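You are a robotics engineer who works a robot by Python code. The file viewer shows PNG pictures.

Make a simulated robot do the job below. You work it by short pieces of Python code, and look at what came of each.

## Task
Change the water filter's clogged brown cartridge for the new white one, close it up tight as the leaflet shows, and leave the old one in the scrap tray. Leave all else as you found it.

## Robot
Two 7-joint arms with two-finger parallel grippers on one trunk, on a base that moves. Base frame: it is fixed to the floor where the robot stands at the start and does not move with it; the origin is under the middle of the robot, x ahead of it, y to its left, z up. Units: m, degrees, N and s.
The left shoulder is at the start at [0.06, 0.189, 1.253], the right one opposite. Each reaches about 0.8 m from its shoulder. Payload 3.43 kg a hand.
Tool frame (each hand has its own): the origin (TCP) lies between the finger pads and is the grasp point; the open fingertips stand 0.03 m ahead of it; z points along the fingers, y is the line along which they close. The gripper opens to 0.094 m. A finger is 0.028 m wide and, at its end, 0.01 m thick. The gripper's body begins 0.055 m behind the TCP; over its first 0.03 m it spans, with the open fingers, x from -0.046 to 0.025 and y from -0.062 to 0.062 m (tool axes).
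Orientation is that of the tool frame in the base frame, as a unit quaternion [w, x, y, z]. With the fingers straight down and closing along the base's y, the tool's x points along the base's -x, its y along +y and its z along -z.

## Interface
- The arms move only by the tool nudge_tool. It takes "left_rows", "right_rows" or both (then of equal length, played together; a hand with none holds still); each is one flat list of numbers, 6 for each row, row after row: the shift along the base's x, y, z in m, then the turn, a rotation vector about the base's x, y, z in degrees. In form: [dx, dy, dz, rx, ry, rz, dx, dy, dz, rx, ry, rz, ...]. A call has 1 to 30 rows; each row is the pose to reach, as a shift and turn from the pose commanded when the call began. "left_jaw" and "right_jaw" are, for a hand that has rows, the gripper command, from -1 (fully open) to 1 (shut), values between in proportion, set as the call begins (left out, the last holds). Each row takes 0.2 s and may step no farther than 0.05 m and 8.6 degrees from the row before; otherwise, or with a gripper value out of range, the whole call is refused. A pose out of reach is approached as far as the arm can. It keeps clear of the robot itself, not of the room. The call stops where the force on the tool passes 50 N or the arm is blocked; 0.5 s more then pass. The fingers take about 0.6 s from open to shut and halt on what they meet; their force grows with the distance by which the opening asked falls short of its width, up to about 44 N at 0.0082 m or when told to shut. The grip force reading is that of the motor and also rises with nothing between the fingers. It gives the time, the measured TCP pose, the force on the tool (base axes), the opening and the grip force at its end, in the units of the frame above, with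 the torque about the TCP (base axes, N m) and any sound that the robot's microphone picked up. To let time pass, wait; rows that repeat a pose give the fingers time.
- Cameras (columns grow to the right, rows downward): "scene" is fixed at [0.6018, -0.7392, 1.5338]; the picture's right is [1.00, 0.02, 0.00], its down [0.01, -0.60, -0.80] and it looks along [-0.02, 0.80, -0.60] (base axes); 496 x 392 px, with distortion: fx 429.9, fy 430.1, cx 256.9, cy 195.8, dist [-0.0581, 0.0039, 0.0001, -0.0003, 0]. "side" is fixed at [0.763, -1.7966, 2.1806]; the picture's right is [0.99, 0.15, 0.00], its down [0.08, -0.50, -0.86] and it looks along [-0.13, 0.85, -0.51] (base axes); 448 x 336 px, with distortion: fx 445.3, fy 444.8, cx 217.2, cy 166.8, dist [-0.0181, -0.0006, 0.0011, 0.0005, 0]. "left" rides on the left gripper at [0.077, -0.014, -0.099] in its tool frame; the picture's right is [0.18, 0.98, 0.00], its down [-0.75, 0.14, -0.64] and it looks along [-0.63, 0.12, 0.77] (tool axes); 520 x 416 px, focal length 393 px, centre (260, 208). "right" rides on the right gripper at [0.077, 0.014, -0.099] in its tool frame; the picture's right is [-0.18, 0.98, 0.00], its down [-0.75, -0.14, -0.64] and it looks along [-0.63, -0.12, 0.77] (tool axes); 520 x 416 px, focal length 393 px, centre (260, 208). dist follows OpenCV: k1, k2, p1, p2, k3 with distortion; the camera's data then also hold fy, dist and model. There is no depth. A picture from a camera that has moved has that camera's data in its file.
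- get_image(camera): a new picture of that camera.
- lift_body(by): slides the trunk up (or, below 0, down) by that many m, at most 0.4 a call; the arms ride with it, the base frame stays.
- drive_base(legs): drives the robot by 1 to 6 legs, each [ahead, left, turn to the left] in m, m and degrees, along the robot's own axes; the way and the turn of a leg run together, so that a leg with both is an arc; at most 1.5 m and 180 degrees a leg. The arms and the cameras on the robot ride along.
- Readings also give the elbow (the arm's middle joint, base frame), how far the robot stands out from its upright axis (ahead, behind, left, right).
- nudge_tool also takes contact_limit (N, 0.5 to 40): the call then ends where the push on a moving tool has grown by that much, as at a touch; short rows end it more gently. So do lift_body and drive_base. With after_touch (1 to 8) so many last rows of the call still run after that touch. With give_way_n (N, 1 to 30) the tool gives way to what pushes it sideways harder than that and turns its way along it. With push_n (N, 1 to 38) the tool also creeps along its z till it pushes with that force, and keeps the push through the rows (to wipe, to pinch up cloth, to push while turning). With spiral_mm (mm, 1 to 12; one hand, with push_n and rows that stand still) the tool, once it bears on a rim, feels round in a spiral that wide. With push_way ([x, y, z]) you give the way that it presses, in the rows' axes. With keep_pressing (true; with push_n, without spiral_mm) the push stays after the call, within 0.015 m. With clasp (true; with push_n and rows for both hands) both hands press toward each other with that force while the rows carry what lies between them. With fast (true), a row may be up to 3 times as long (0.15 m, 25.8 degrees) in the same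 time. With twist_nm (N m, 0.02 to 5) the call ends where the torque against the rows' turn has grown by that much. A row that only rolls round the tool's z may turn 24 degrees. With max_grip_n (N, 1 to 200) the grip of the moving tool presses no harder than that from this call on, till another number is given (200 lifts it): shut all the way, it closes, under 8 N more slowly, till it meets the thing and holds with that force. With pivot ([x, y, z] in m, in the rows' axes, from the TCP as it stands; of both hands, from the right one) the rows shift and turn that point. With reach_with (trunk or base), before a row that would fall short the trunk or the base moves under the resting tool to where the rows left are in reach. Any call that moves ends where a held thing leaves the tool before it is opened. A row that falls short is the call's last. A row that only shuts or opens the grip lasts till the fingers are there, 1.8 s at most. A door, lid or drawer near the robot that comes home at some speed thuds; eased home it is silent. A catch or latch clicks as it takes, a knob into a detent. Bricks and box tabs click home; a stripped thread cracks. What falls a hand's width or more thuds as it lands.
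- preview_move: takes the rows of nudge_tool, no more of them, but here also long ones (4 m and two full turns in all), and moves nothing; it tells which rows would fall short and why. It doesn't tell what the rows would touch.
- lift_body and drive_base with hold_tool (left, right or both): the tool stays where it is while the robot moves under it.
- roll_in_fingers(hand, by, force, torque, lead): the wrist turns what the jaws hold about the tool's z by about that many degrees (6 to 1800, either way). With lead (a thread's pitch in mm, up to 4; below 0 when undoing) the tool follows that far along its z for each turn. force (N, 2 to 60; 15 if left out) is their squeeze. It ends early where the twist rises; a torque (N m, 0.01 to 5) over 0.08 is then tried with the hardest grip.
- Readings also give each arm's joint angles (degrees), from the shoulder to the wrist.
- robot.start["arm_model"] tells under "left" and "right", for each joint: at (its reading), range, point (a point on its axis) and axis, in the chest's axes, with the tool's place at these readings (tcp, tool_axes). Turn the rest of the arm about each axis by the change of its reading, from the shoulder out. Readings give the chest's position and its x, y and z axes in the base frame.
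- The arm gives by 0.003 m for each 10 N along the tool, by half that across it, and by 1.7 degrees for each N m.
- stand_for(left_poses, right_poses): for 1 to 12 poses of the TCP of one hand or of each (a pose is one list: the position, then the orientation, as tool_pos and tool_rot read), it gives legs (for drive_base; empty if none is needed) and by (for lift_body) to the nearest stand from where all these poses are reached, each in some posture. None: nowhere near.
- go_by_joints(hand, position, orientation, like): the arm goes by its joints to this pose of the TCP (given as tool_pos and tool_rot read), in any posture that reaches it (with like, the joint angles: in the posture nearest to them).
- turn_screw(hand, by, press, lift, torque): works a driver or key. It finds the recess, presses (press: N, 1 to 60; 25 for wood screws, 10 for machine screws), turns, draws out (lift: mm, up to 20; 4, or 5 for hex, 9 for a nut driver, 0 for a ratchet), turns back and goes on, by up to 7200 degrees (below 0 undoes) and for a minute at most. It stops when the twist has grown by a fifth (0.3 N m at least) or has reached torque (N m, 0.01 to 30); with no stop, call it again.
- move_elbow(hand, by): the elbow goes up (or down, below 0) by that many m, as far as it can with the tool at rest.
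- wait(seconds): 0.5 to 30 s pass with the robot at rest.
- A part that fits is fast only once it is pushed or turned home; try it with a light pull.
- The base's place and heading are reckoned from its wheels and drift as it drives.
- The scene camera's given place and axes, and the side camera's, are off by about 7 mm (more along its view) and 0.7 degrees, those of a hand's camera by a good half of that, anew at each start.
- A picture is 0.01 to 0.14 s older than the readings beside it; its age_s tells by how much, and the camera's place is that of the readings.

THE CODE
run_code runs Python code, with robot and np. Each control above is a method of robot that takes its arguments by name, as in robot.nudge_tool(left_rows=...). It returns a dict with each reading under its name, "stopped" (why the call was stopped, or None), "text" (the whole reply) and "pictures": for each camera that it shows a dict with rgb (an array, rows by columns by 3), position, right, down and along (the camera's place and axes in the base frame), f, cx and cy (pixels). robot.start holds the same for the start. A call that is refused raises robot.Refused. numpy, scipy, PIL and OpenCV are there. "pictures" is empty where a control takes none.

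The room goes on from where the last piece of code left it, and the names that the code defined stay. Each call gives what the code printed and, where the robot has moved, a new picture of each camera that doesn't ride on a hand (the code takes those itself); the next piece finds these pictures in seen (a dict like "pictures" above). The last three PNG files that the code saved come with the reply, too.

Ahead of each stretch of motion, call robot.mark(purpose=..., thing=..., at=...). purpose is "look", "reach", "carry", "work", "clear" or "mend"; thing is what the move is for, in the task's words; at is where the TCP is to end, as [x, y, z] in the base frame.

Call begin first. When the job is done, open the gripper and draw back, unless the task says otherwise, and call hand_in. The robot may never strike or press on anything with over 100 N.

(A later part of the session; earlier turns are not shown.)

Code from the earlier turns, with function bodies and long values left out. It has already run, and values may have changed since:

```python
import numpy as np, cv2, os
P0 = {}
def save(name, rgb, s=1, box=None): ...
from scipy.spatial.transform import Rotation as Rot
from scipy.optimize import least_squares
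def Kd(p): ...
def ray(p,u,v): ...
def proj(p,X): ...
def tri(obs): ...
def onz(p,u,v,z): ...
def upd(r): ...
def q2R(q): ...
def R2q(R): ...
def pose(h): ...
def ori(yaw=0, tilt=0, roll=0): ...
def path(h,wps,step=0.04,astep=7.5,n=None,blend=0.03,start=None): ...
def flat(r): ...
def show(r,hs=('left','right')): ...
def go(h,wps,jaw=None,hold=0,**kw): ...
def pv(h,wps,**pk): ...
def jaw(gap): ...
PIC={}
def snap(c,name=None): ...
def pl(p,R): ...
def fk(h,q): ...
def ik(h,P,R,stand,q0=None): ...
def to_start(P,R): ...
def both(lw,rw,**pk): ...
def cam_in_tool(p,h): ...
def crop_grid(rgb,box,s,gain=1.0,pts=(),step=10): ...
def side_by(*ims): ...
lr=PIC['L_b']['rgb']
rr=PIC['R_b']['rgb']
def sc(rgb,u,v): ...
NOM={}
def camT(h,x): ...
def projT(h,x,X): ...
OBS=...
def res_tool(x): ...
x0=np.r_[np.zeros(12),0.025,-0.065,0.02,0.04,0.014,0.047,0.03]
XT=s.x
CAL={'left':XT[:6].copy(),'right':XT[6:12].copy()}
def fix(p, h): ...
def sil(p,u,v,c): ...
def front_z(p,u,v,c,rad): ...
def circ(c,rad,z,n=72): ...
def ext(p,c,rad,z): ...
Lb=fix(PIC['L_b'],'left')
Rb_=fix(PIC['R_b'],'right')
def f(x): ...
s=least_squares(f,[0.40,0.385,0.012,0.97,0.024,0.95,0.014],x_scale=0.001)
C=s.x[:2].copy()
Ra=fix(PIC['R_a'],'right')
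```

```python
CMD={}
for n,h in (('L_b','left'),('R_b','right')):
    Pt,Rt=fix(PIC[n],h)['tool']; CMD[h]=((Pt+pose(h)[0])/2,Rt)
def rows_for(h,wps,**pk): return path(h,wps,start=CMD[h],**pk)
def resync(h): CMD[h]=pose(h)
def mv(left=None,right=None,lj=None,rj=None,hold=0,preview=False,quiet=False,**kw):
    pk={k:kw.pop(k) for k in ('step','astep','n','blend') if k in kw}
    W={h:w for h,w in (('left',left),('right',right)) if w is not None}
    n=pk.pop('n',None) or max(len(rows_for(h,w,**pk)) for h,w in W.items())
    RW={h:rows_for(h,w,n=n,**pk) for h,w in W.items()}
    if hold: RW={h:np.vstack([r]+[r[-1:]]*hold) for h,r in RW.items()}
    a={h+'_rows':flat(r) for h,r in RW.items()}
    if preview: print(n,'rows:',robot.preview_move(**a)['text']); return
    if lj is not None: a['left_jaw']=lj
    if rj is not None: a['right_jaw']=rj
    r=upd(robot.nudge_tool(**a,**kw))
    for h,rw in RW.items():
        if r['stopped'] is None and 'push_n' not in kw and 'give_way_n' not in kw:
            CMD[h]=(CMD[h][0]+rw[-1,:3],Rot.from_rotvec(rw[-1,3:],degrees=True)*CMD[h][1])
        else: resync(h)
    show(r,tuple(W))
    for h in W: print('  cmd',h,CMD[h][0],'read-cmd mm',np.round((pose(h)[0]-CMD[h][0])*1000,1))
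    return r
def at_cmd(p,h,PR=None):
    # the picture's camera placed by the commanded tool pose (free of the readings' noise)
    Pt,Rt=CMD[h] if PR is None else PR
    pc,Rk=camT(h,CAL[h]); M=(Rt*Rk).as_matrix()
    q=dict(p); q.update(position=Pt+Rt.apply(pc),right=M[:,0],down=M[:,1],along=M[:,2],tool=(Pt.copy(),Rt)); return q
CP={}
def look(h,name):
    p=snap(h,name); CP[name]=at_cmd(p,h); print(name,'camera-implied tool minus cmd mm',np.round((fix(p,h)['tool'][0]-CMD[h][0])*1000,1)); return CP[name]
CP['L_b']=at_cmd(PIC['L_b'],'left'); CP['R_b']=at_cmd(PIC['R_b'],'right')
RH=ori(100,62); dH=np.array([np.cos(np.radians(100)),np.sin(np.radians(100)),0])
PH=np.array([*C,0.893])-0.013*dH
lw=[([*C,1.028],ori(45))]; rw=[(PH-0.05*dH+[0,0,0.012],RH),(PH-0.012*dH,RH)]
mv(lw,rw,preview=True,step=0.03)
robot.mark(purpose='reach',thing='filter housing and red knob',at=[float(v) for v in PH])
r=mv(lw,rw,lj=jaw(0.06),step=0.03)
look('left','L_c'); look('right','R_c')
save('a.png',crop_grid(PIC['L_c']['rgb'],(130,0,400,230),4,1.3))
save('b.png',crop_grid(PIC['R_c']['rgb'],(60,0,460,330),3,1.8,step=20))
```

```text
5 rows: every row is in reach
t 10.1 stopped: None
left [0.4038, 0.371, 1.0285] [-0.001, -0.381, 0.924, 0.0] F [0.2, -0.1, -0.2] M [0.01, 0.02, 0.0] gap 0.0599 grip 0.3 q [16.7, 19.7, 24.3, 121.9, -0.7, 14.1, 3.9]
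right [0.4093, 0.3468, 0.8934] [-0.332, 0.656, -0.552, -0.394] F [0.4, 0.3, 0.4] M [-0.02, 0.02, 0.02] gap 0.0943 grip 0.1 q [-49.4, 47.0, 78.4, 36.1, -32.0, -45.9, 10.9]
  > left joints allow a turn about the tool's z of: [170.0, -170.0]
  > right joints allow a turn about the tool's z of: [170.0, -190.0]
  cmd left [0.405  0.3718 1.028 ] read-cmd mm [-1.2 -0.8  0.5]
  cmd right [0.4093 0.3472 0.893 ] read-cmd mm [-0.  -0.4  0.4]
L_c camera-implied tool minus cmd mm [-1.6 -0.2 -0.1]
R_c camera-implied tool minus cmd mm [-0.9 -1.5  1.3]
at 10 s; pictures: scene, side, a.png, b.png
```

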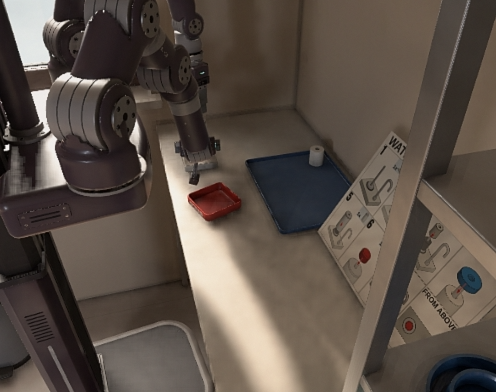

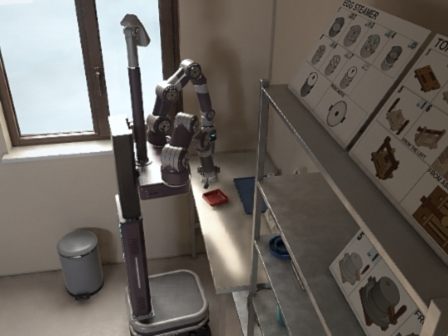

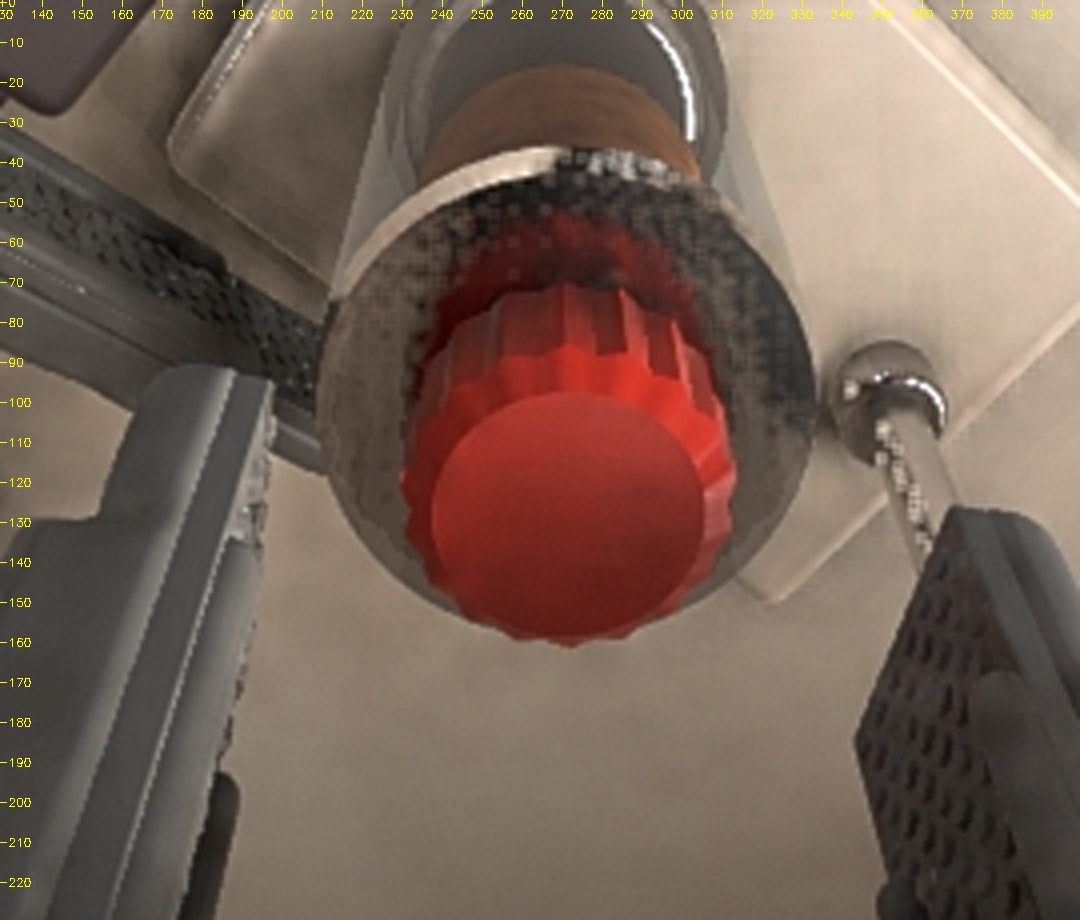

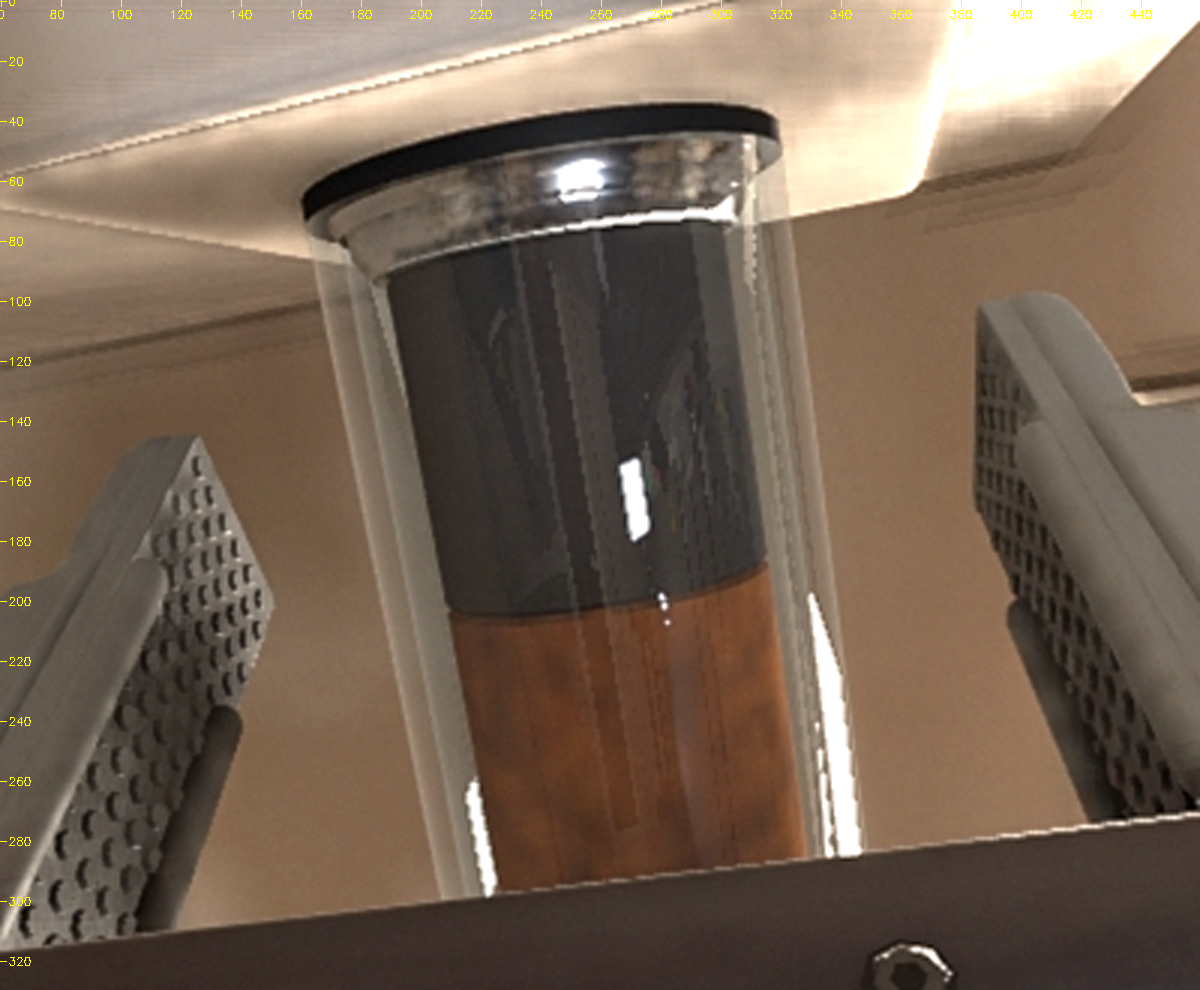

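```python
from scipy.ndimage import map_coordinates, gaussian_filter
def snap_edges(rgb,uv,nrm,w=3.0,sig=0.6,minc=2.0,chan=None):
    im=gaussian_filter(rgb.astype(float),(sig,sig,0)); ts=np.arange(-w,w+0.01,0.25); out=[]
    H,W=im.shape[:2]
    for p,n in zip(uv,nrm):
        if not(w+1<p[0]<W-w-2 and w+1<p[1]<H-w-2): continue
        xs=p[0]+ts*n[0]; ys=p[1]+ts*n[1]
        pr=np.stack([map_coordinates(im[:,:,k],[ys,xs],order=1) for k in range(3)],1)
        d=(pr[4:]-pr[:-4]); g=np.linalg.norm(d,axis=1) if chan is None else np.maximum(d@np.array(chan),0)
        i=int(np.argmax(g))
        if i==0 or i==len(g)-1 or g[i]<minc: continue
        lo,hi=max(i-3,0),min(i+4,len(g)); ww=np.maximum(g[lo:hi]-0.6*g[i],0)
        t=(ts[2:-2][lo:hi]*ww).sum()/ww.sum(); out.append(p+t*n)
    return np.array(out).reshape(-1,2)
def circ_edges(p,c,rad,z,keep=None,**k):
    uv=proj(p,circ(c,rad,z,90)); tg=np.roll(uv,-1,0)-np.roll(uv,1,0); n=np.c_[tg[:,1],-tg[:,0]]; n/=np.linalg.norm(n,axis=1)[:,None]
    if ((uv-uv.mean(0))*n).sum()<0: n=-n
    if keep is not None:
        m=np.array([keep(a,b) for a,b in zip(uv,n)]); uv,n=uv[m],n[m]
    return snap_edges(p['rgb'],uv,n,**k)
def line_edges(p,a,b,n=25,**k):
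    a=np.array(a,float);b=np.array(b,float); uv=a+(b-a)*np.linspace(0,1,n)[:,None]; d=(b-a)/np.linalg.norm(b-a)
    return snap_edges(p['rgb'],uv,np.tile([d[1],-d[0]],(n,1)),**k)
def rays(p,uv):
    r=np.outer((uv[:,0]-p['cx'])/p['f'],p['right'])+np.outer((uv[:,1]-p['cy'])/p['f'],p['down'])+p['along']; return np.array(p['position']),r/np.linalg.norm(r,axis=1)[:,None]
def r_circ(p,uv,c,rad,z):
    o,r=rays(p,uv); X=o+r*((z-o[2])/r[:,2])[:,None]; return (np.linalg.norm(X[:,:2]-c[:2],axis=1)-rad)*1000
def r_sil(p,uv,c,rad):
    o,r=rays(p,uv); d=r[:,:2]/np.linalg.norm(r[:,:2],axis=1)[:,None]; w=np.array(c[:2])-o[:2]; return (np.abs(d[:,0]*w[1]-d[:,1]*w[0])-rad)*1000
def fit_ext(p,e,z,r0=0.014,c0=None):
    e=np.array(e,float); m=~np.isnan(e)
    s=least_squares(lambda x:(ext(p,x[:2],x[2],z)-e)[m],[*(C if c0 is None else c0),r0],x_scale=0.001); return s.x
E={}
for n,ek,el in (('L_b',[227.3,284.5,23.2,81.0],[203.5,309.3,np.nan,89.5]),('L_c',[237.2,305.3,97.2,158.3],[208.3,333.7,43.3,np.nan])):
    p=CP[n]; x=fit_ext(p,ek,0.984); print(n,'knob',x); E[n,'k']=circ_edges(p,x[:2],x[2],0.984,w=1.75)
    x=fit_ext(p,el,0.963,0.028); print(n,'lid',x); E[n,'l']=circ_edges(p,x[:2],x[2],0.963,keep=(lambda a,b:a[1]>15) if n=='L_b' else (lambda a,b:a[1]<140),w=1.75)
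def f(x): return np.concatenate([r_circ(CP[n],E[n,k],x[:2],*(x[2:4] if k=='k' else x[4:6])) for n in('L_b','L_c') for k in 'kl'])
s=least_squares(f,[*C,0.0138,0.984,0.028,0.963],x_scale=0.001,loss='soft_l1',f_scale=0.2); print('left',s.x,np.std(s.fun)); CL=s.x[:2].copy()
EB={'R_b':np.vstack([line_edges(CP['R_b'],(225,82),(238,164),w=2.5),line_edges(CP['R_b'],(301,70),(312,153),w=2.5)]),
    'R_c':np.vstack([line_edges(CP['R_c'],(210,208),(220,262),w=2.5),line_edges(CP['R_c'],(316.5,194),(328,278),w=2.5)])}
EG={'R_b':np.vstack([line_edges(CP['R_b'],(209,88),(227,188),w=2.5),line_edges(CP['R_b'],(314.5,62),(329,168),w=2.5)]),
    'R_c':np.vstack([line_edges(CP['R_c'],(166.5,100),(204,290),w=2.5),line_edges(CP['R_c'],(327,100),(347,278),w=2.5)])}
for EE,r0 in ((EB,0.0205),(EG,0.0285)):
    s=least_squares(lambda x:np.concatenate([r_sil(CP[n],EE[n],x[:2],x[2]) for n in EE]),[*C,r0],x_scale=0.001,loss='soft_l1',f_scale=0.2); print('right',s.x,np.std(s.fun))
    for n in EE:
        s=least_squares(lambda x:r_sil(CP[n],EE[n],x[:2],r0),[*C],x_scale=0.001,loss='soft_l1',f_scale=0.2); print('   ',n,s.x,np.std(s.fun))
```

```text
L_b knob [0.4063 0.3725 0.0139]
L_b lid [0.4062 0.3723 0.0278]
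L_c knob [0.4075 0.3724 0.0137]
L_c lid [0.4079 0.3731 0.0278]
left [0.4064 0.3719 0.0137 0.9856 0.0271 0.9656] 0.41620636226950275
right [0.4057 0.3655 0.0197] 0.393185571877058
    R_b [0.4049 0.371 ] 0.28510220828087807
    R_c [0.4055 0.373 ] 0.10329708343973139
right [0.4051 0.3698 0.0283] 0.5078161884551682
    R_b [0.4049 0.3703] 0.07894783176898901
    R_c [0.4053 0.3729] 0.31121663880086337
at 10 s; pictures: none, as the robot has not moved
```

```python
CL=np.array([0.4075,0.3726]); CR=np.array([0.4054,0.3724])
PH=np.array([*CR,0.893])-0.013*dH
robot.mark(purpose='reach',thing='filter housing and red knob',at=[float(v) for v in PH])
r=mv([([*CL,0.998],ori(45))],[(PH,RH)],lj=jaw(0.046),rj=jaw(0.072),step=0.012)
look('left','L_d')
r=mv(right=[(PH,RH)],rj=1,n=1,hold=2,max_grip_n=30)
look('left','L_e'); look('right','R_e')
save('a.png',side_by(crop_grid(PIC['L_d']['rgb'],(170,20,400,260),3,1.3,step=20),crop_grid(PIC['L_e']['rgb'],(170,20,400,260),3,1.3,step=20)))
save('b.png',crop_grid(PIC['R_e']['rgb'],(60,0,460,330),3,1.8,step=20))
```

```text
t 11.1 stopped: None
left [0.4059, 0.371, 0.9982] [-0.001, -0.382, 0.924, 0.001] F [-0.1, -0.2, 0.2] M [-0.01, -0.02, -0.02] gap 0.046 grip 0.1 q [16.4, 24.6, 26.7, 119.0, -0.9, 9.9, 4.4]
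right [0.4059, 0.3601, 0.8933] [-0.331, 0.656, -0.552, -0.393] F [0.3, 0.2, 0.9] M [-0.01, 0.01, -0.05] gap 0.0721 grip 0.1 q [-50.2, 49.1, 76.0, 34.8, -31.9, -44.3, 11.9]
  > left joints allow a turn about the tool's z of: [170.0, -170.0]
  > right joints allow a turn about the tool's z of: [160.0, -190.0]
  cmd left [0.4075 0.3726 0.998 ] read-cmd mm [-1.6 -1.6  0.2]
  cmd right [0.4077 0.3596 0.893 ] read-cmd mm [-1.8  0.5  0.3]
L_d camera-implied tool minus cmd mm [-0.4 -2.4  0. ]
t 12.3 stopped: None
right [0.4093, 0.3566, 0.8943] [-0.33, 0.658, -0.55, -0.395] F [4.5, 0.7, 0.4] M [-0.02, 0.24, 0.23] gap 0.0589 grip 27.3 q [-50.0, 49.1, 76.0, 34.9, -32.4, -44.6, 12.0]
  > right joints allow a turn about the tool's z of: [160.0, -190.0]
  cmd right [0.4077 0.3596 0.893 ] read-cmd mm [ 1.6 -3.   1.3]
L_e camera-implied tool minus cmd mm [-0.1 -2.5  0.3]
R_e camera-implied tool minus cmd mm [-0.2 -2.5 -0. ]
at 12 s; pictures: scene, side, a.png, b.png
```

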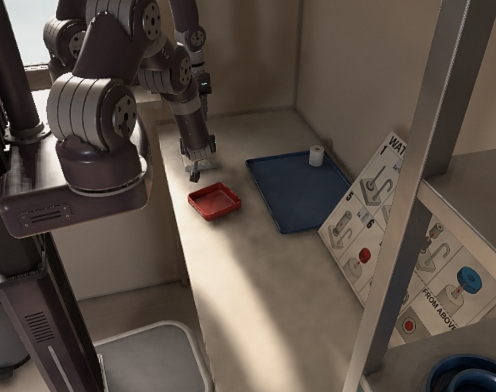

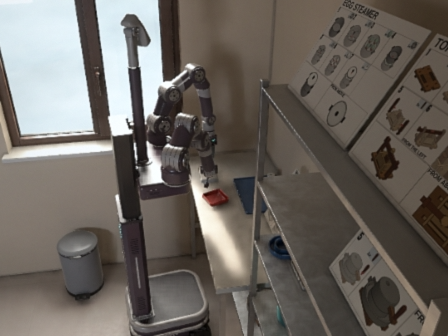

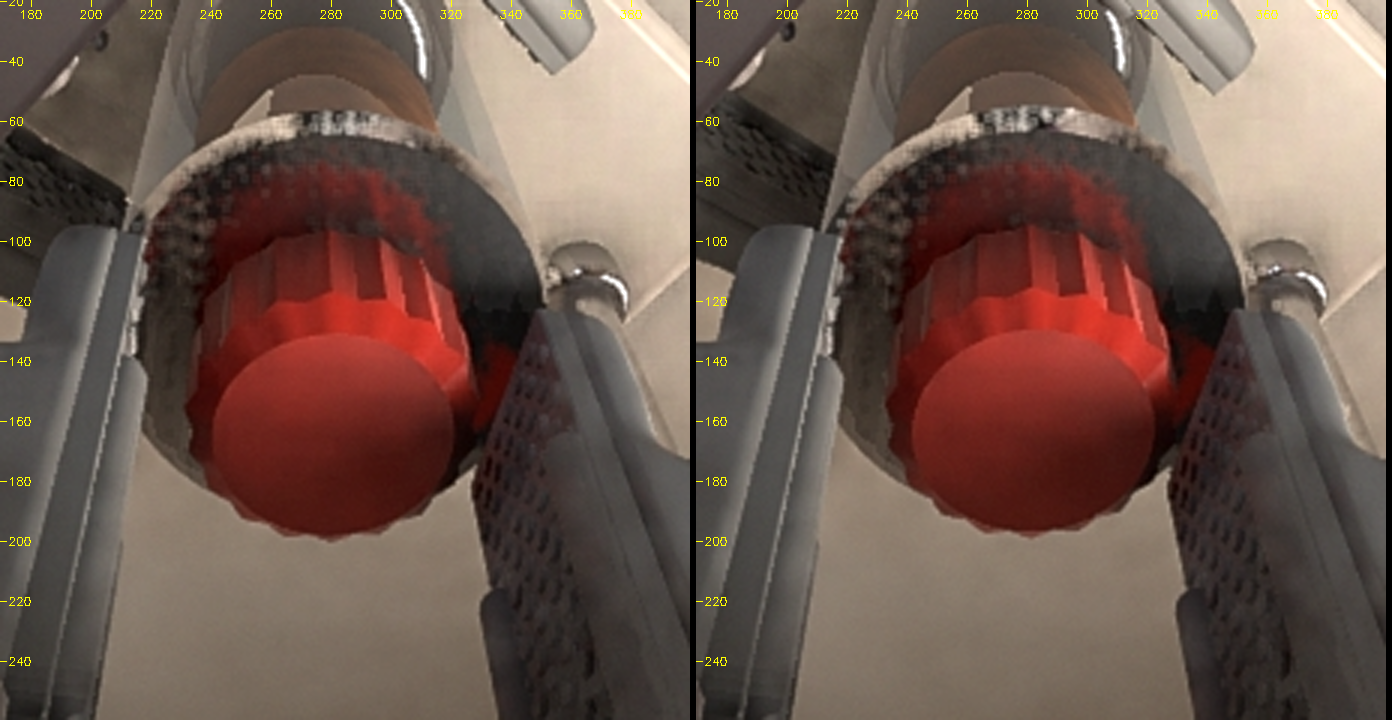

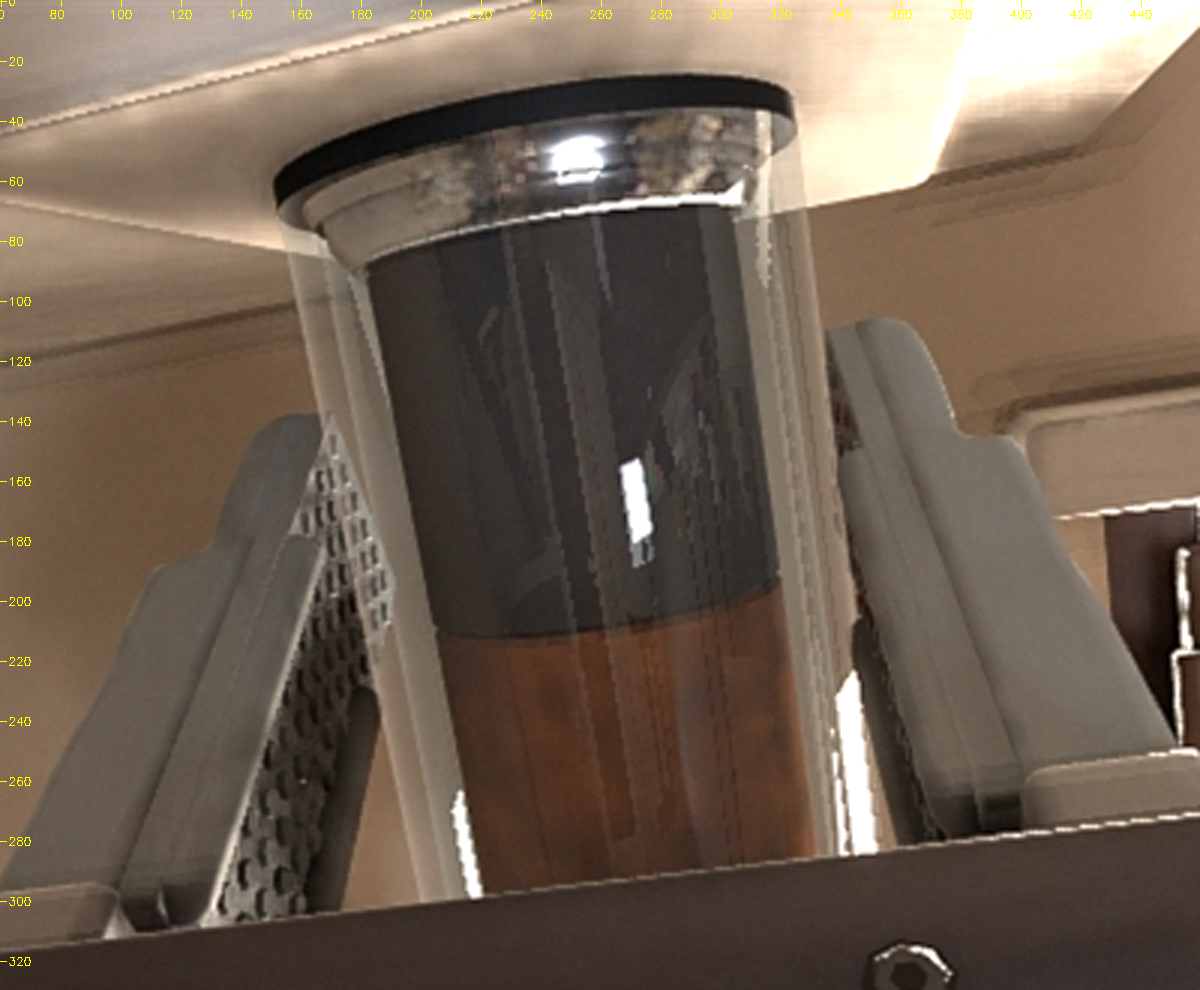

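```python
def fit_circle(p,c0,r0,z0,keep=None,fix_r=False,fix_z=False,w=(3.0,1.75),**k):
    x=np.array([c0[0],c0[1],r0,z0],float); free=[0,1]+([] if fix_r else [2])+([] if fix_z else [3])
    for ww in w:
        e=circ_edges(p,x[:2],x[2],x[3],keep=keep,w=ww,**k)
        def f(y):
            xx=x.copy(); xx[free]=y; return r_circ(p,e,xx[:2],xx[2],xx[3])
        s=least_squares(f,x[free],x_scale=0.001,loss='soft_l1',f_scale=0.15); x[free]=s.x
    return x,float(np.median(np.abs(s.fun))),e
for n,ek in (('L_b',[227.3,284.5,23.2,81.0]),('L_c',[237.2,305.3,97.2,158.3]),('L_d',[240.5,320.7,130.7,197.3]),('L_e',[241.5,322,129.7,196.5])):
    p=CP[n]; x=fit_ext(p,ek,0.984)
    a,ra,e=fit_circle(p,x[:2],x[2],0.984,fix_z=True,w=(1.75,1.5))
    b,rb,e=fit_circle(p,a[:2],0.0138,0.984,fix_r=True,w=(2.5,1.5))
    print(n,x,a,round(ra,2),b,round(rb,2),len(e))
```

```text
L_b [0.4063 0.3725 0.0139] [0.4063 0.3725 0.0139 0.984 ] 0.05 [0.406  0.372  0.0138 0.9856] 0.05 87
L_c [0.4075 0.3724 0.0137] [0.4075 0.3726 0.0138 0.984 ] 0.03 [0.4075 0.3727 0.0138 0.9838] 0.04 68
L_d [0.4063 0.3725 0.0136] [0.4064 0.3727 0.0138 0.984 ] 0.05 [0.4065 0.3729 0.0138 0.9837] 0.05 72
L_e [0.4058 0.3724 0.0136] [0.4057 0.3725 0.0137 0.984 ] 0.04 [0.4059 0.3728 0.0138 0.9836] 0.04 72
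at 12 s; pictures: none, as the robot has not moved
```

```python
CMD_R_GRASP=(CMD['right'][0].copy(),CMD['right'][1])
robot.mark(purpose='work',thing='filter housing',at=[float(v) for v in PH])
r=upd(robot.nudge_tool(right_rows=[0]*6*4,push_n=12,push_way=[0,0,-1],keep_pressing=True)); show(r)
p=look('left','L_f'); look('right','R_f')
b,rb,e=fit_circle(p,[0.4059,0.3728],0.0138,0.9836,fix_r=True,w=(5,2.5,1.5)); print(b,rb,len(e))
save('a.png',crop_grid(p['rgb'],(170,20,400,260),3,1.3,pts=e,step=20))
save('b.png',crop_grid(PIC['R_f']['rgb'],(60,0,460,330),2,1.8,step=20))
```

```text
t 13.3 stopped: None
left [0.4059, 0.37, 0.9985] [0.0, -0.382, 0.924, 0.001] F [-0.1, -0.1, 0.4] M [0.04, 0.03, -0.02] gap 0.046 grip 0.1 q [16.4, 24.7, 26.7, 118.9, -0.7, 9.8, 4.2]
right [0.4094, 0.3567, 0.894] [-0.336, 0.655, -0.546, -0.399] F [1.6, -3.6, 13.1] M [0.15, -0.09, -0.06] gap 0.0589 grip 26.6 q [-49.9, 50.0, 75.7, 34.3, -32.5, -45.2, 11.6]
  > right joints allow a turn about the tool's z of: [160.0, -190.0]
L_f camera-implied tool minus cmd mm [-0.9 -2.2  1. ]
R_f camera-implied tool minus cmd mm [-0.6 -2.4  0.6]
[0.4062 0.3736 0.0138 0.9836] 0.049177875496003026 74
at 13 s; pictures: scene, side, a.png, b.png
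```

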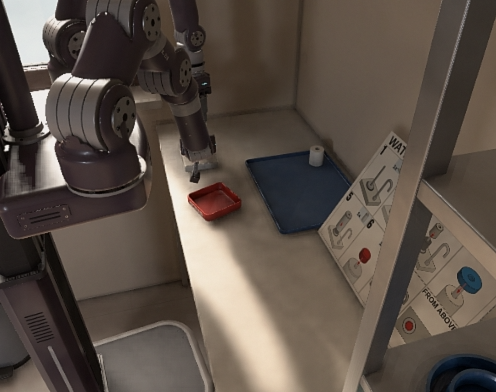

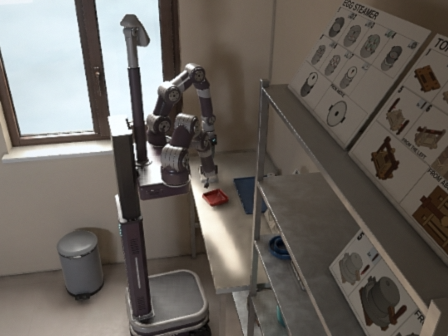

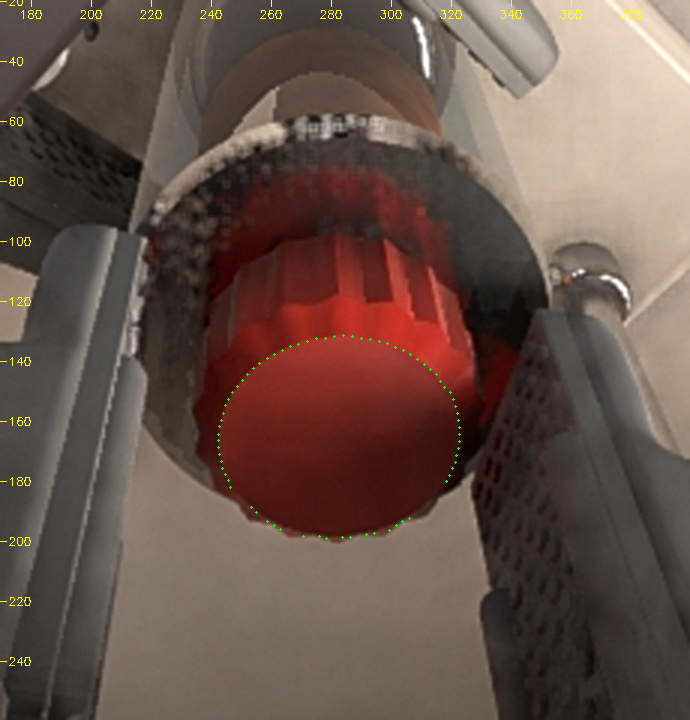

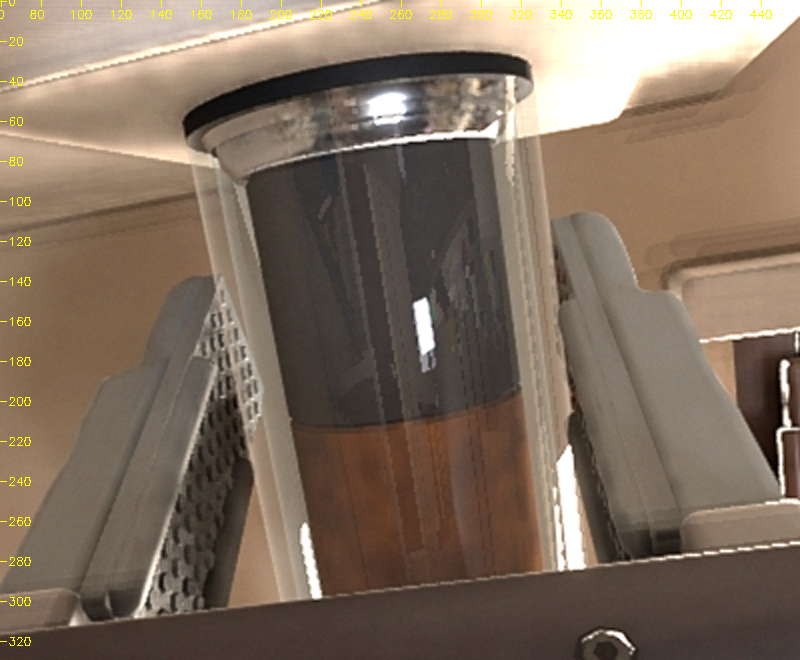

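```python
CL=np.array([0.4062,0.3735])
robot.mark(purpose='work',thing='red knob',at=[0.4062,0.3735,0.997])
r=mv([([*CL,0.997],ori(45))],lj=1,n=1,hold=1,max_grip_n=200); show(r,('right',))
look('left','L_g')
r=upd(robot.roll_in_fingers(hand='left',by=-360,force=25,torque=1.2,lead=-1.5)); show(r)
p=snap('left','L_h'); snap('right','R_h')
save('a.png',side_by(crop_grid(PIC['L_g']['rgb'],(120,0,420,280),2,1.3,step=20),crop_grid(p['rgb'],(120,0,420,280),2,1.3,step=20)))
save('b.png',crop_grid(PIC['R_h']['rgb'],(60,0,460,330),2,1.8,step=20))
```

```text
t 14.3 stopped: None
left [0.4057, 0.3725, 0.9984] [0.002, -0.382, 0.924, -0.001] F [1.7, 1.9, 0.2] M [-0.02, 0.03, 0.03] gap 0.0328 grip 44.3 q [17.0, 24.6, 26.8, 119.1, 0.9, 9.2, 2.0]
  > left joints allow a turn about the tool's z of: [170.0, -170.0]
  cmd left [0.4062 0.3735 0.997 ] read-cmd mm [-0.5 -1.   1.4]
t 14.3 stopped: None
right [0.4094, 0.3566, 0.8939] [-0.335, 0.658, -0.545, -0.398] F [1.3, -3.4, 11.4] M [0.1, -0.05, 0.03] gap 0.0586 grip 26.6 q [-49.9, 49.8, 75.8, 34.4, -32.4, -45.1, 11.5]
  > left joints allow a turn about the tool's z of: [170.0, -170.0]
L_g camera-implied tool minus cmd mm [ 0.9 -2.   0.9]
t 48.1 stopped: None
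left [0.4066, 0.3725, 1.0004] [0.0, -0.384, 0.923, 0.001] F [-0.1, -0.5, 0.4] M [-0.04, 0.01, 0.0] gap 0.0513 grip 0.3 q [16.6, 21.4, 31.4, 116.0, -0.8, 11.1, 4.4]
right [0.4081, 0.3581, 0.893] [-0.338, 0.655, -0.547, -0.396] F [1.9, -0.9, 10.6] M [0.11, -0.02, 0.0] gap 0.0585 grip 26.9 q [-50.1, 49.9, 75.5, 34.6, -31.6, -45.1, 11.0]
  > fingers rolled: -360.0
  > strokes: 4
at 48 s; pictures: scene, side, a.png, b.png
```

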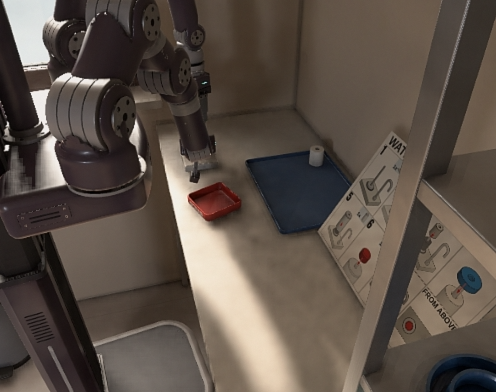

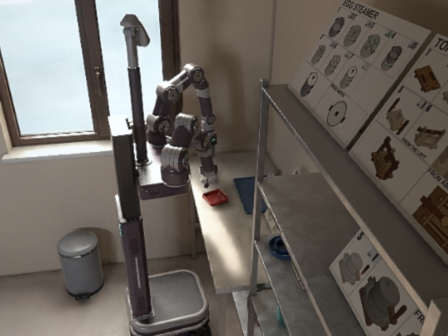

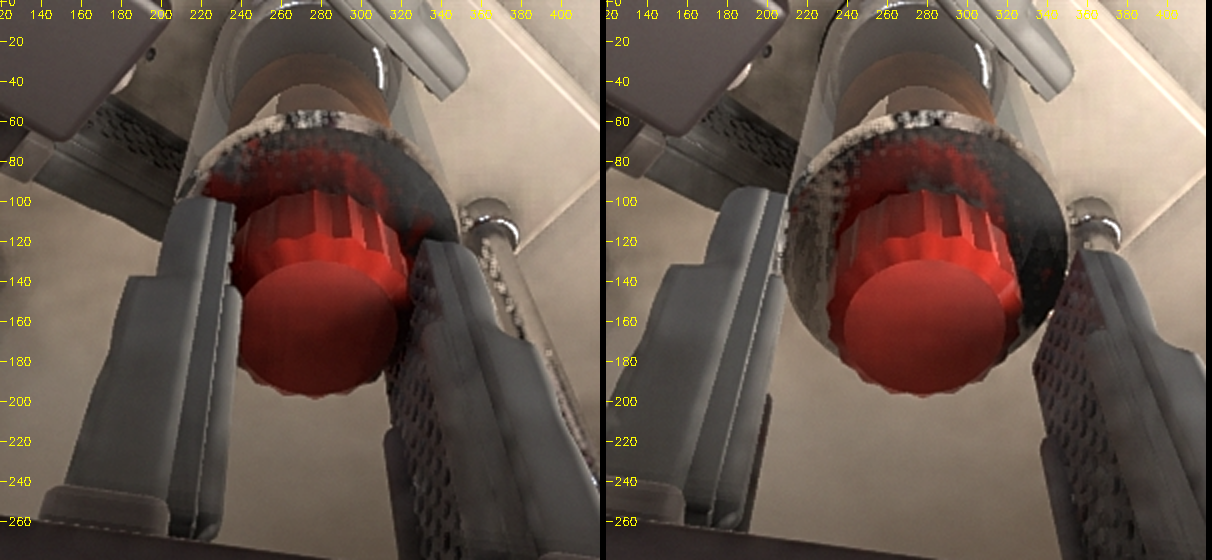

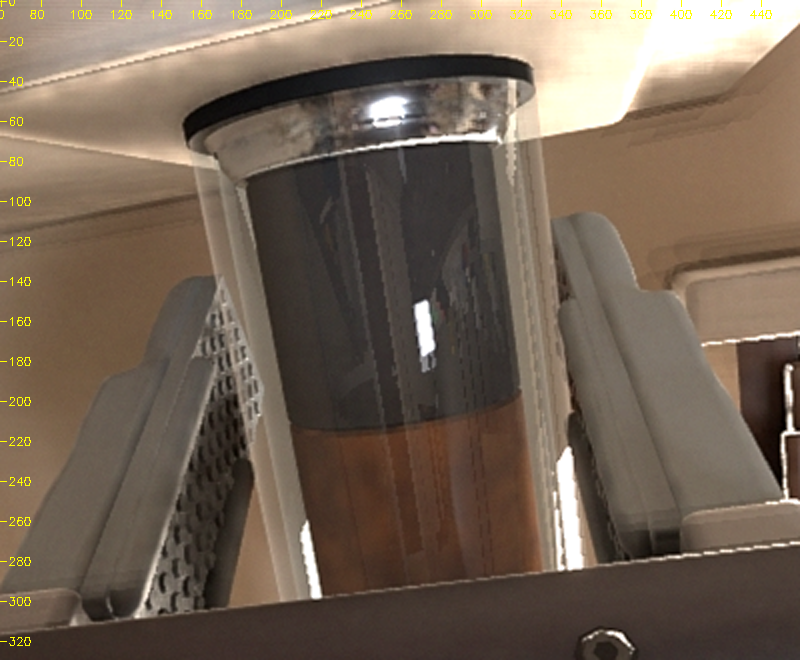

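```python
CMD['left']=(CMD['left'][0]+[0,0,0.0015],CMD['left'][1])
CP['L_h']=at_cmd(PIC['L_h'],'left')
ims=[]
for n in ('L_c','L_f','L_g','L_h'):
    p=CP[n]
    b,rb,e=fit_circle(p,[0.4062,0.3730],0.0138,0.984,fix_r=True,w=(5,2.5,1.5))
    l,rl,e2=fit_circle(p,b[:2],0.0279,0.9635,fix_r=True,keep=lambda a,nn:nn[1]<0.3,w=(2.5,1.75))
    print(n,b,round(rb,2),l,round(rl,2),'knob over lid mm',round((b[3]-l[3])*1000,1))
    ims.append(crop_grid(p['rgb'],(200,40,360,210),4,1.3,pts=np.vstack([e,e2]),step=20))
save('a.png',side_by(*ims[2:]))
```

```text
L_c [0.4066 0.3713 0.0138 0.9877] 0.15 [0.4069 0.3716 0.0279 0.9601] 0.05 knob over lid mm 27.6
L_f [0.4062 0.3736 0.0138 0.9836] 0.04 [0.4067 0.3743 0.0279 0.9619] 0.12 knob over lid mm 21.7
L_g [0.4057 0.3723 0.0138 0.9839] 0.06 [0.406  0.3719 0.0279 0.9646] 0.1 knob over lid mm 19.2
L_h [0.4054 0.3729 0.0138 0.9844] 0.06 [0.4058 0.3732 0.0279 0.9631] 0.12 knob over lid mm 21.3
at 48 s; pictures: a.png
```

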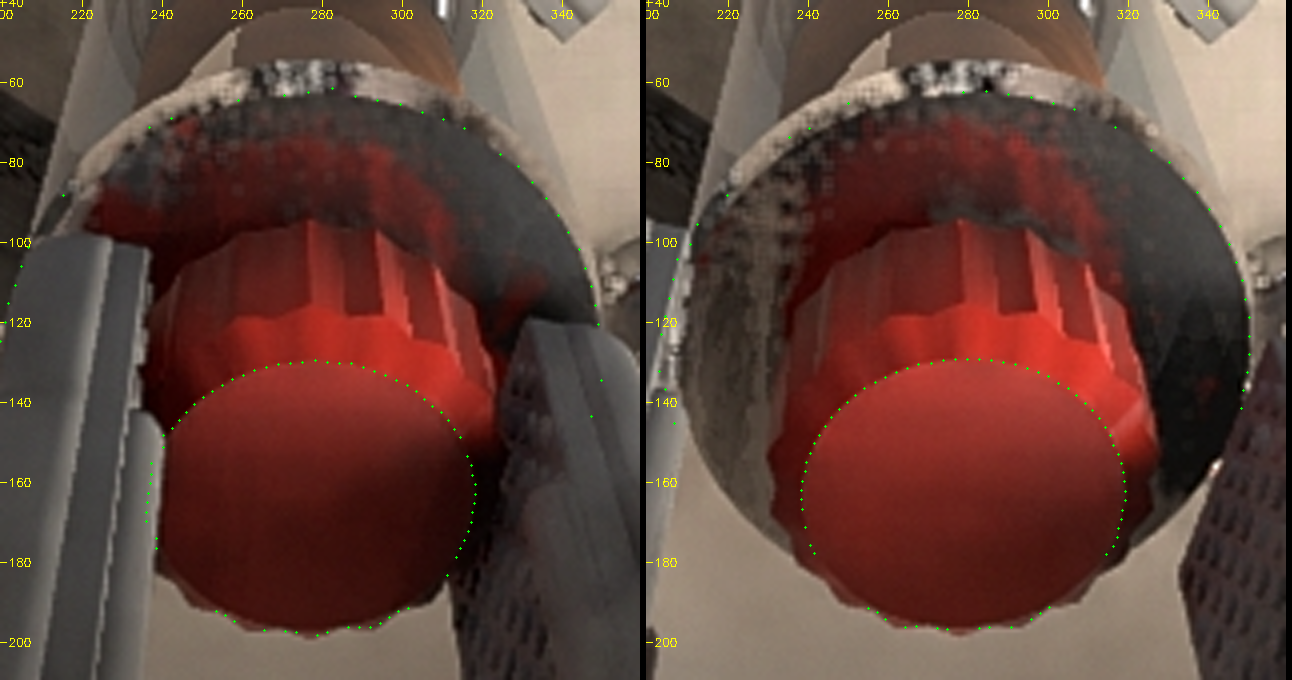

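```python
save('a.png',np.vstack([crop_grid(PIC[n]['rgb'],(215,15,385,135),5,1.8,step=10) for n in ('L_f','L_h')]))
save('b.png',side_by(*[crop_grid(PIC[n]['rgb'],(140,10,345,110),4,1.8,step=10) for n in ('R_f','R_h')]))
print(r['text'])
```

```text
time_s: 48.1
left_tool_pos: [0.4066, 0.3725, 1.0004]
left_tool_rot: [0.0, -0.384, 0.923, 0.001]
left_contact_force: [-0.1, -0.5, 0.4]
left_mean force: [-0.28, -0.17, -0.2]
left_moment: [-0.04, 0.01, 0.0]
left_finger_gap: 0.0513
left_grasp_force: 0.3
left_joint angles: [16.6, 21.4, 31.4, 116.0, -0.8, 11.1, 4.4]
left_elbow: [0.3399, 0.3141, 1.4655]
right_tool_pos: [0.4081, 0.3581, 0.893]
right_tool_rot: [-0.338, 0.655, -0.547, -0.396]
right_contact_force: [1.9, -0.9, 10.6]
right_mean force: [1.06, -1.3, 10.89]
right_still pressing with: 12
right_moment: [0.11, -0.02, 0.0]
right_finger_gap: 0.0585
right_grasp_force: 26.9
right_joint angles: [-50.1, 49.9, 75.5, 34.6, -31.6, -45.1, 11.0]
right_elbow: [0.4069, 0.0583, 1.229]
trunk travel left (down, up): [-0.82, 0.17]
robot x, y, heading: [0.2165, -0.0215, 24.9]
stands out: [0.389, 0.252, 0.327, 0.28]
chest position: [0.2137, -0.0184, 1.249]
chest axes: [[0.9066, 0.422, -0.0006], [-0.422, 0.9066, -0.0005], [0.0003, 0.0007, 1.0]]
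fingers rolled: -360.0
strokes: 4
at 48 s; pictures: a.png, b.png
```

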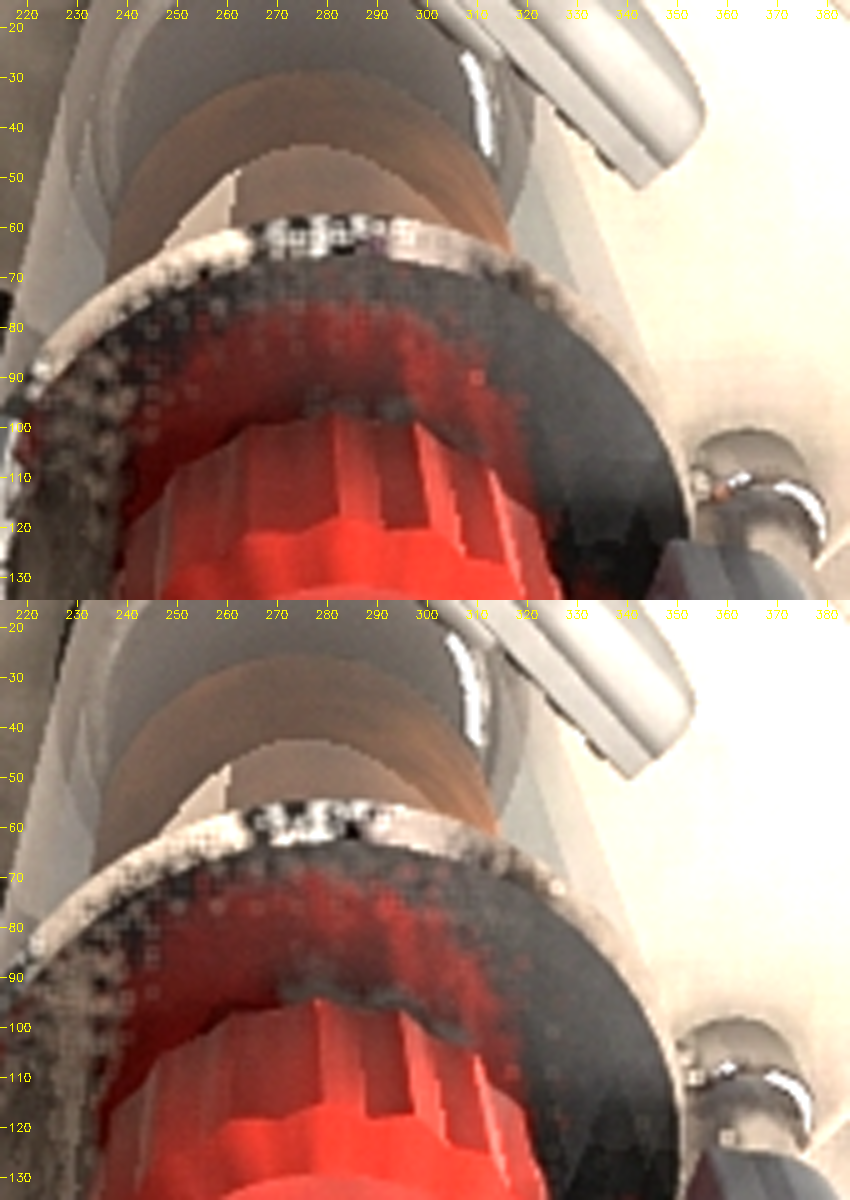

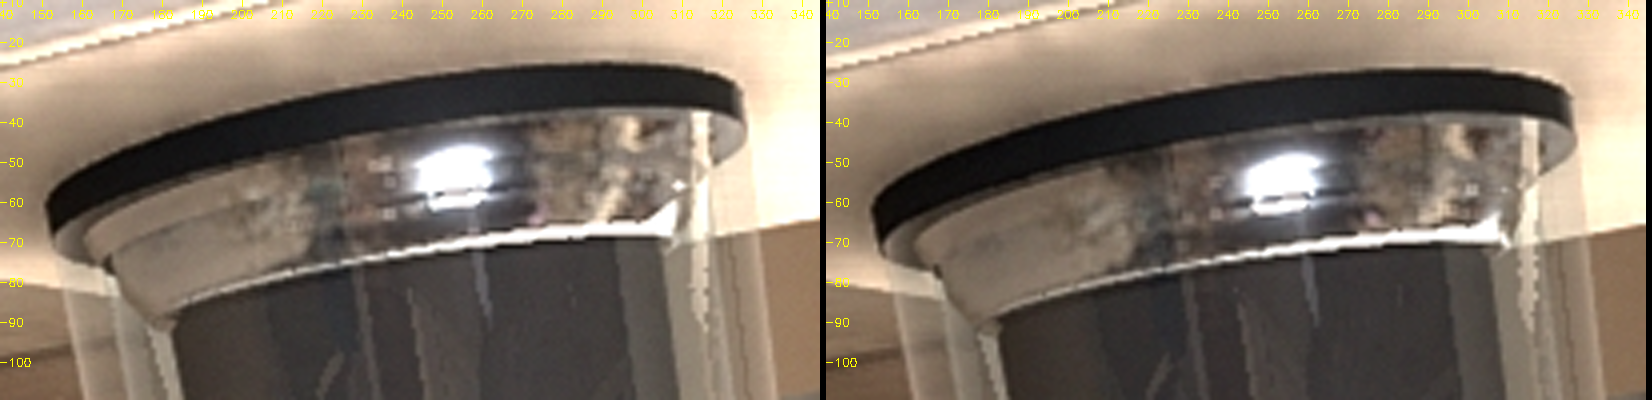

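```python
robot.mark(purpose='work',thing='red knob',at=[0.4062,0.3735,1.005])
r=upd(robot.roll_in_fingers(hand='left',by=-1440,force=20,lead=-1.5)); show(r)
p=snap('left','L_i'); snap('right','R_i')
save('a.png',crop_grid(p['rgb'],(120,0,420,280),3,1.3,step=20))
```

```text
t 109.5 stopped: None
left [0.4046, 0.3718, 1.0024] [0.001, 0.999, 0.047, -0.003] F [0.5, 0.4, 0.1] M [-0.01, -0.02, -0.01] gap 0.0514 grip 0.1 q [16.8, 15.7, 39.8, 110.7, -0.5, 14.1, 144.1]
right [0.4081, 0.3581, 0.8928] [-0.337, 0.655, -0.548, -0.396] F [1.5, -1.0, 10.1] M [0.07, -0.03, -0.01] gap 0.0585 grip 26.1 q [-50.1, 50.0, 75.4, 34.8, -31.6, -45.2, 11.0]
  > fingers rolled: -860.0
  > strokes: 6
at 110 s; pictures: scene, side, a.png
```

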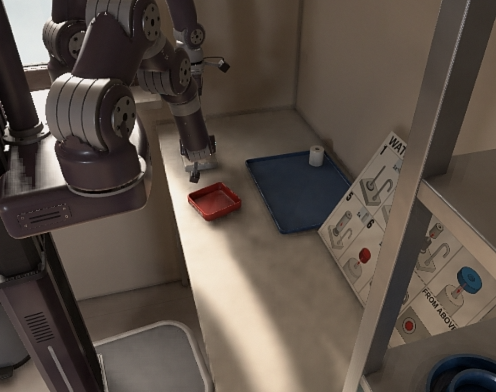

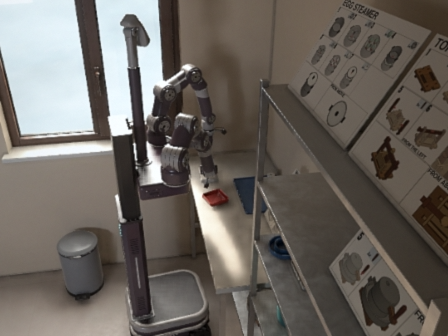

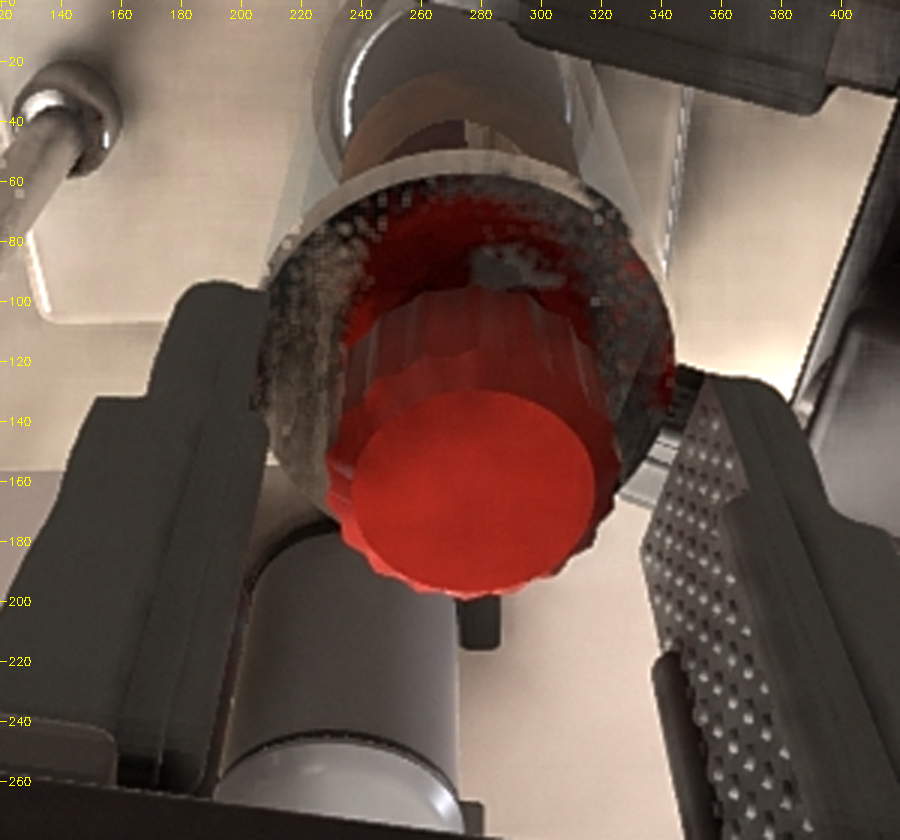

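```python
print([l for l in r['text'].split('\n') if not l.startswith(('left_','right_','chest'))])
PR=(np.array([0.4062,0.3735,0.9985+0.0015*860/360]),pose('left')[1])
CP['L_i']=at_cmd(PIC['L_i'],'left',PR)
x=fit_ext(CP['L_i'],[236.5,317.5,129.5,196.5],0.988)
print(x,fit_circle(CP['L_i'],x[:2],0.0138,0.988,fix_r=True,w=(2.0,1.5))[:2])
r=upd(robot.roll_in_fingers(hand='left',by=-900,force=20,lead=-1.5)); show(r)
p=snap('left','L_j'); snap('right','R_j')
save('a.png',crop_grid(p['rgb'],(120,0,420,280),3,1.3,step=20))
```

```text
['time_s: 109.5', 'trunk travel left (down, up): [-0.82, 0.17]', 'robot x, y, heading: [0.2165, -0.0215, 24.9]', 'stands out: [0.442, 0.252, 0.327, 0.28]', 'fingers rolled: -860.0', 'strokes: 6']
[0.4071 0.374  0.0137] (array([0.4069, 0.3738, 0.0138, 0.9878]), 0.041691251869403756)
t 138.5 stopped: it has come off its thread and is still held
left [0.4066, 0.3732, 1.0108] [0.001, 0.999, 0.046, -0.002] F [-0.3, 0.3, 0.0] M [0.03, 0.01, 0.02] gap 0.0333 grip 17.2 q [16.9, 14.8, 38.7, 111.5, 0.0, 15.2, 143.5]
right [0.408, 0.3581, 0.8927] [-0.337, 0.656, -0.547, -0.397] F [1.9, -2.3, 10.8] M [0.1, 0.0, -0.03] gap 0.0585 grip 25.8 q [-50.1, 50.1, 75.3, 34.7, -31.6, -45.2, 11.1]
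  > fingers rolled: -360.0
  > strokes: 3
  > stopped: it has come off its thread and is still held
at 138 s; pictures: scene, side, a.png
```

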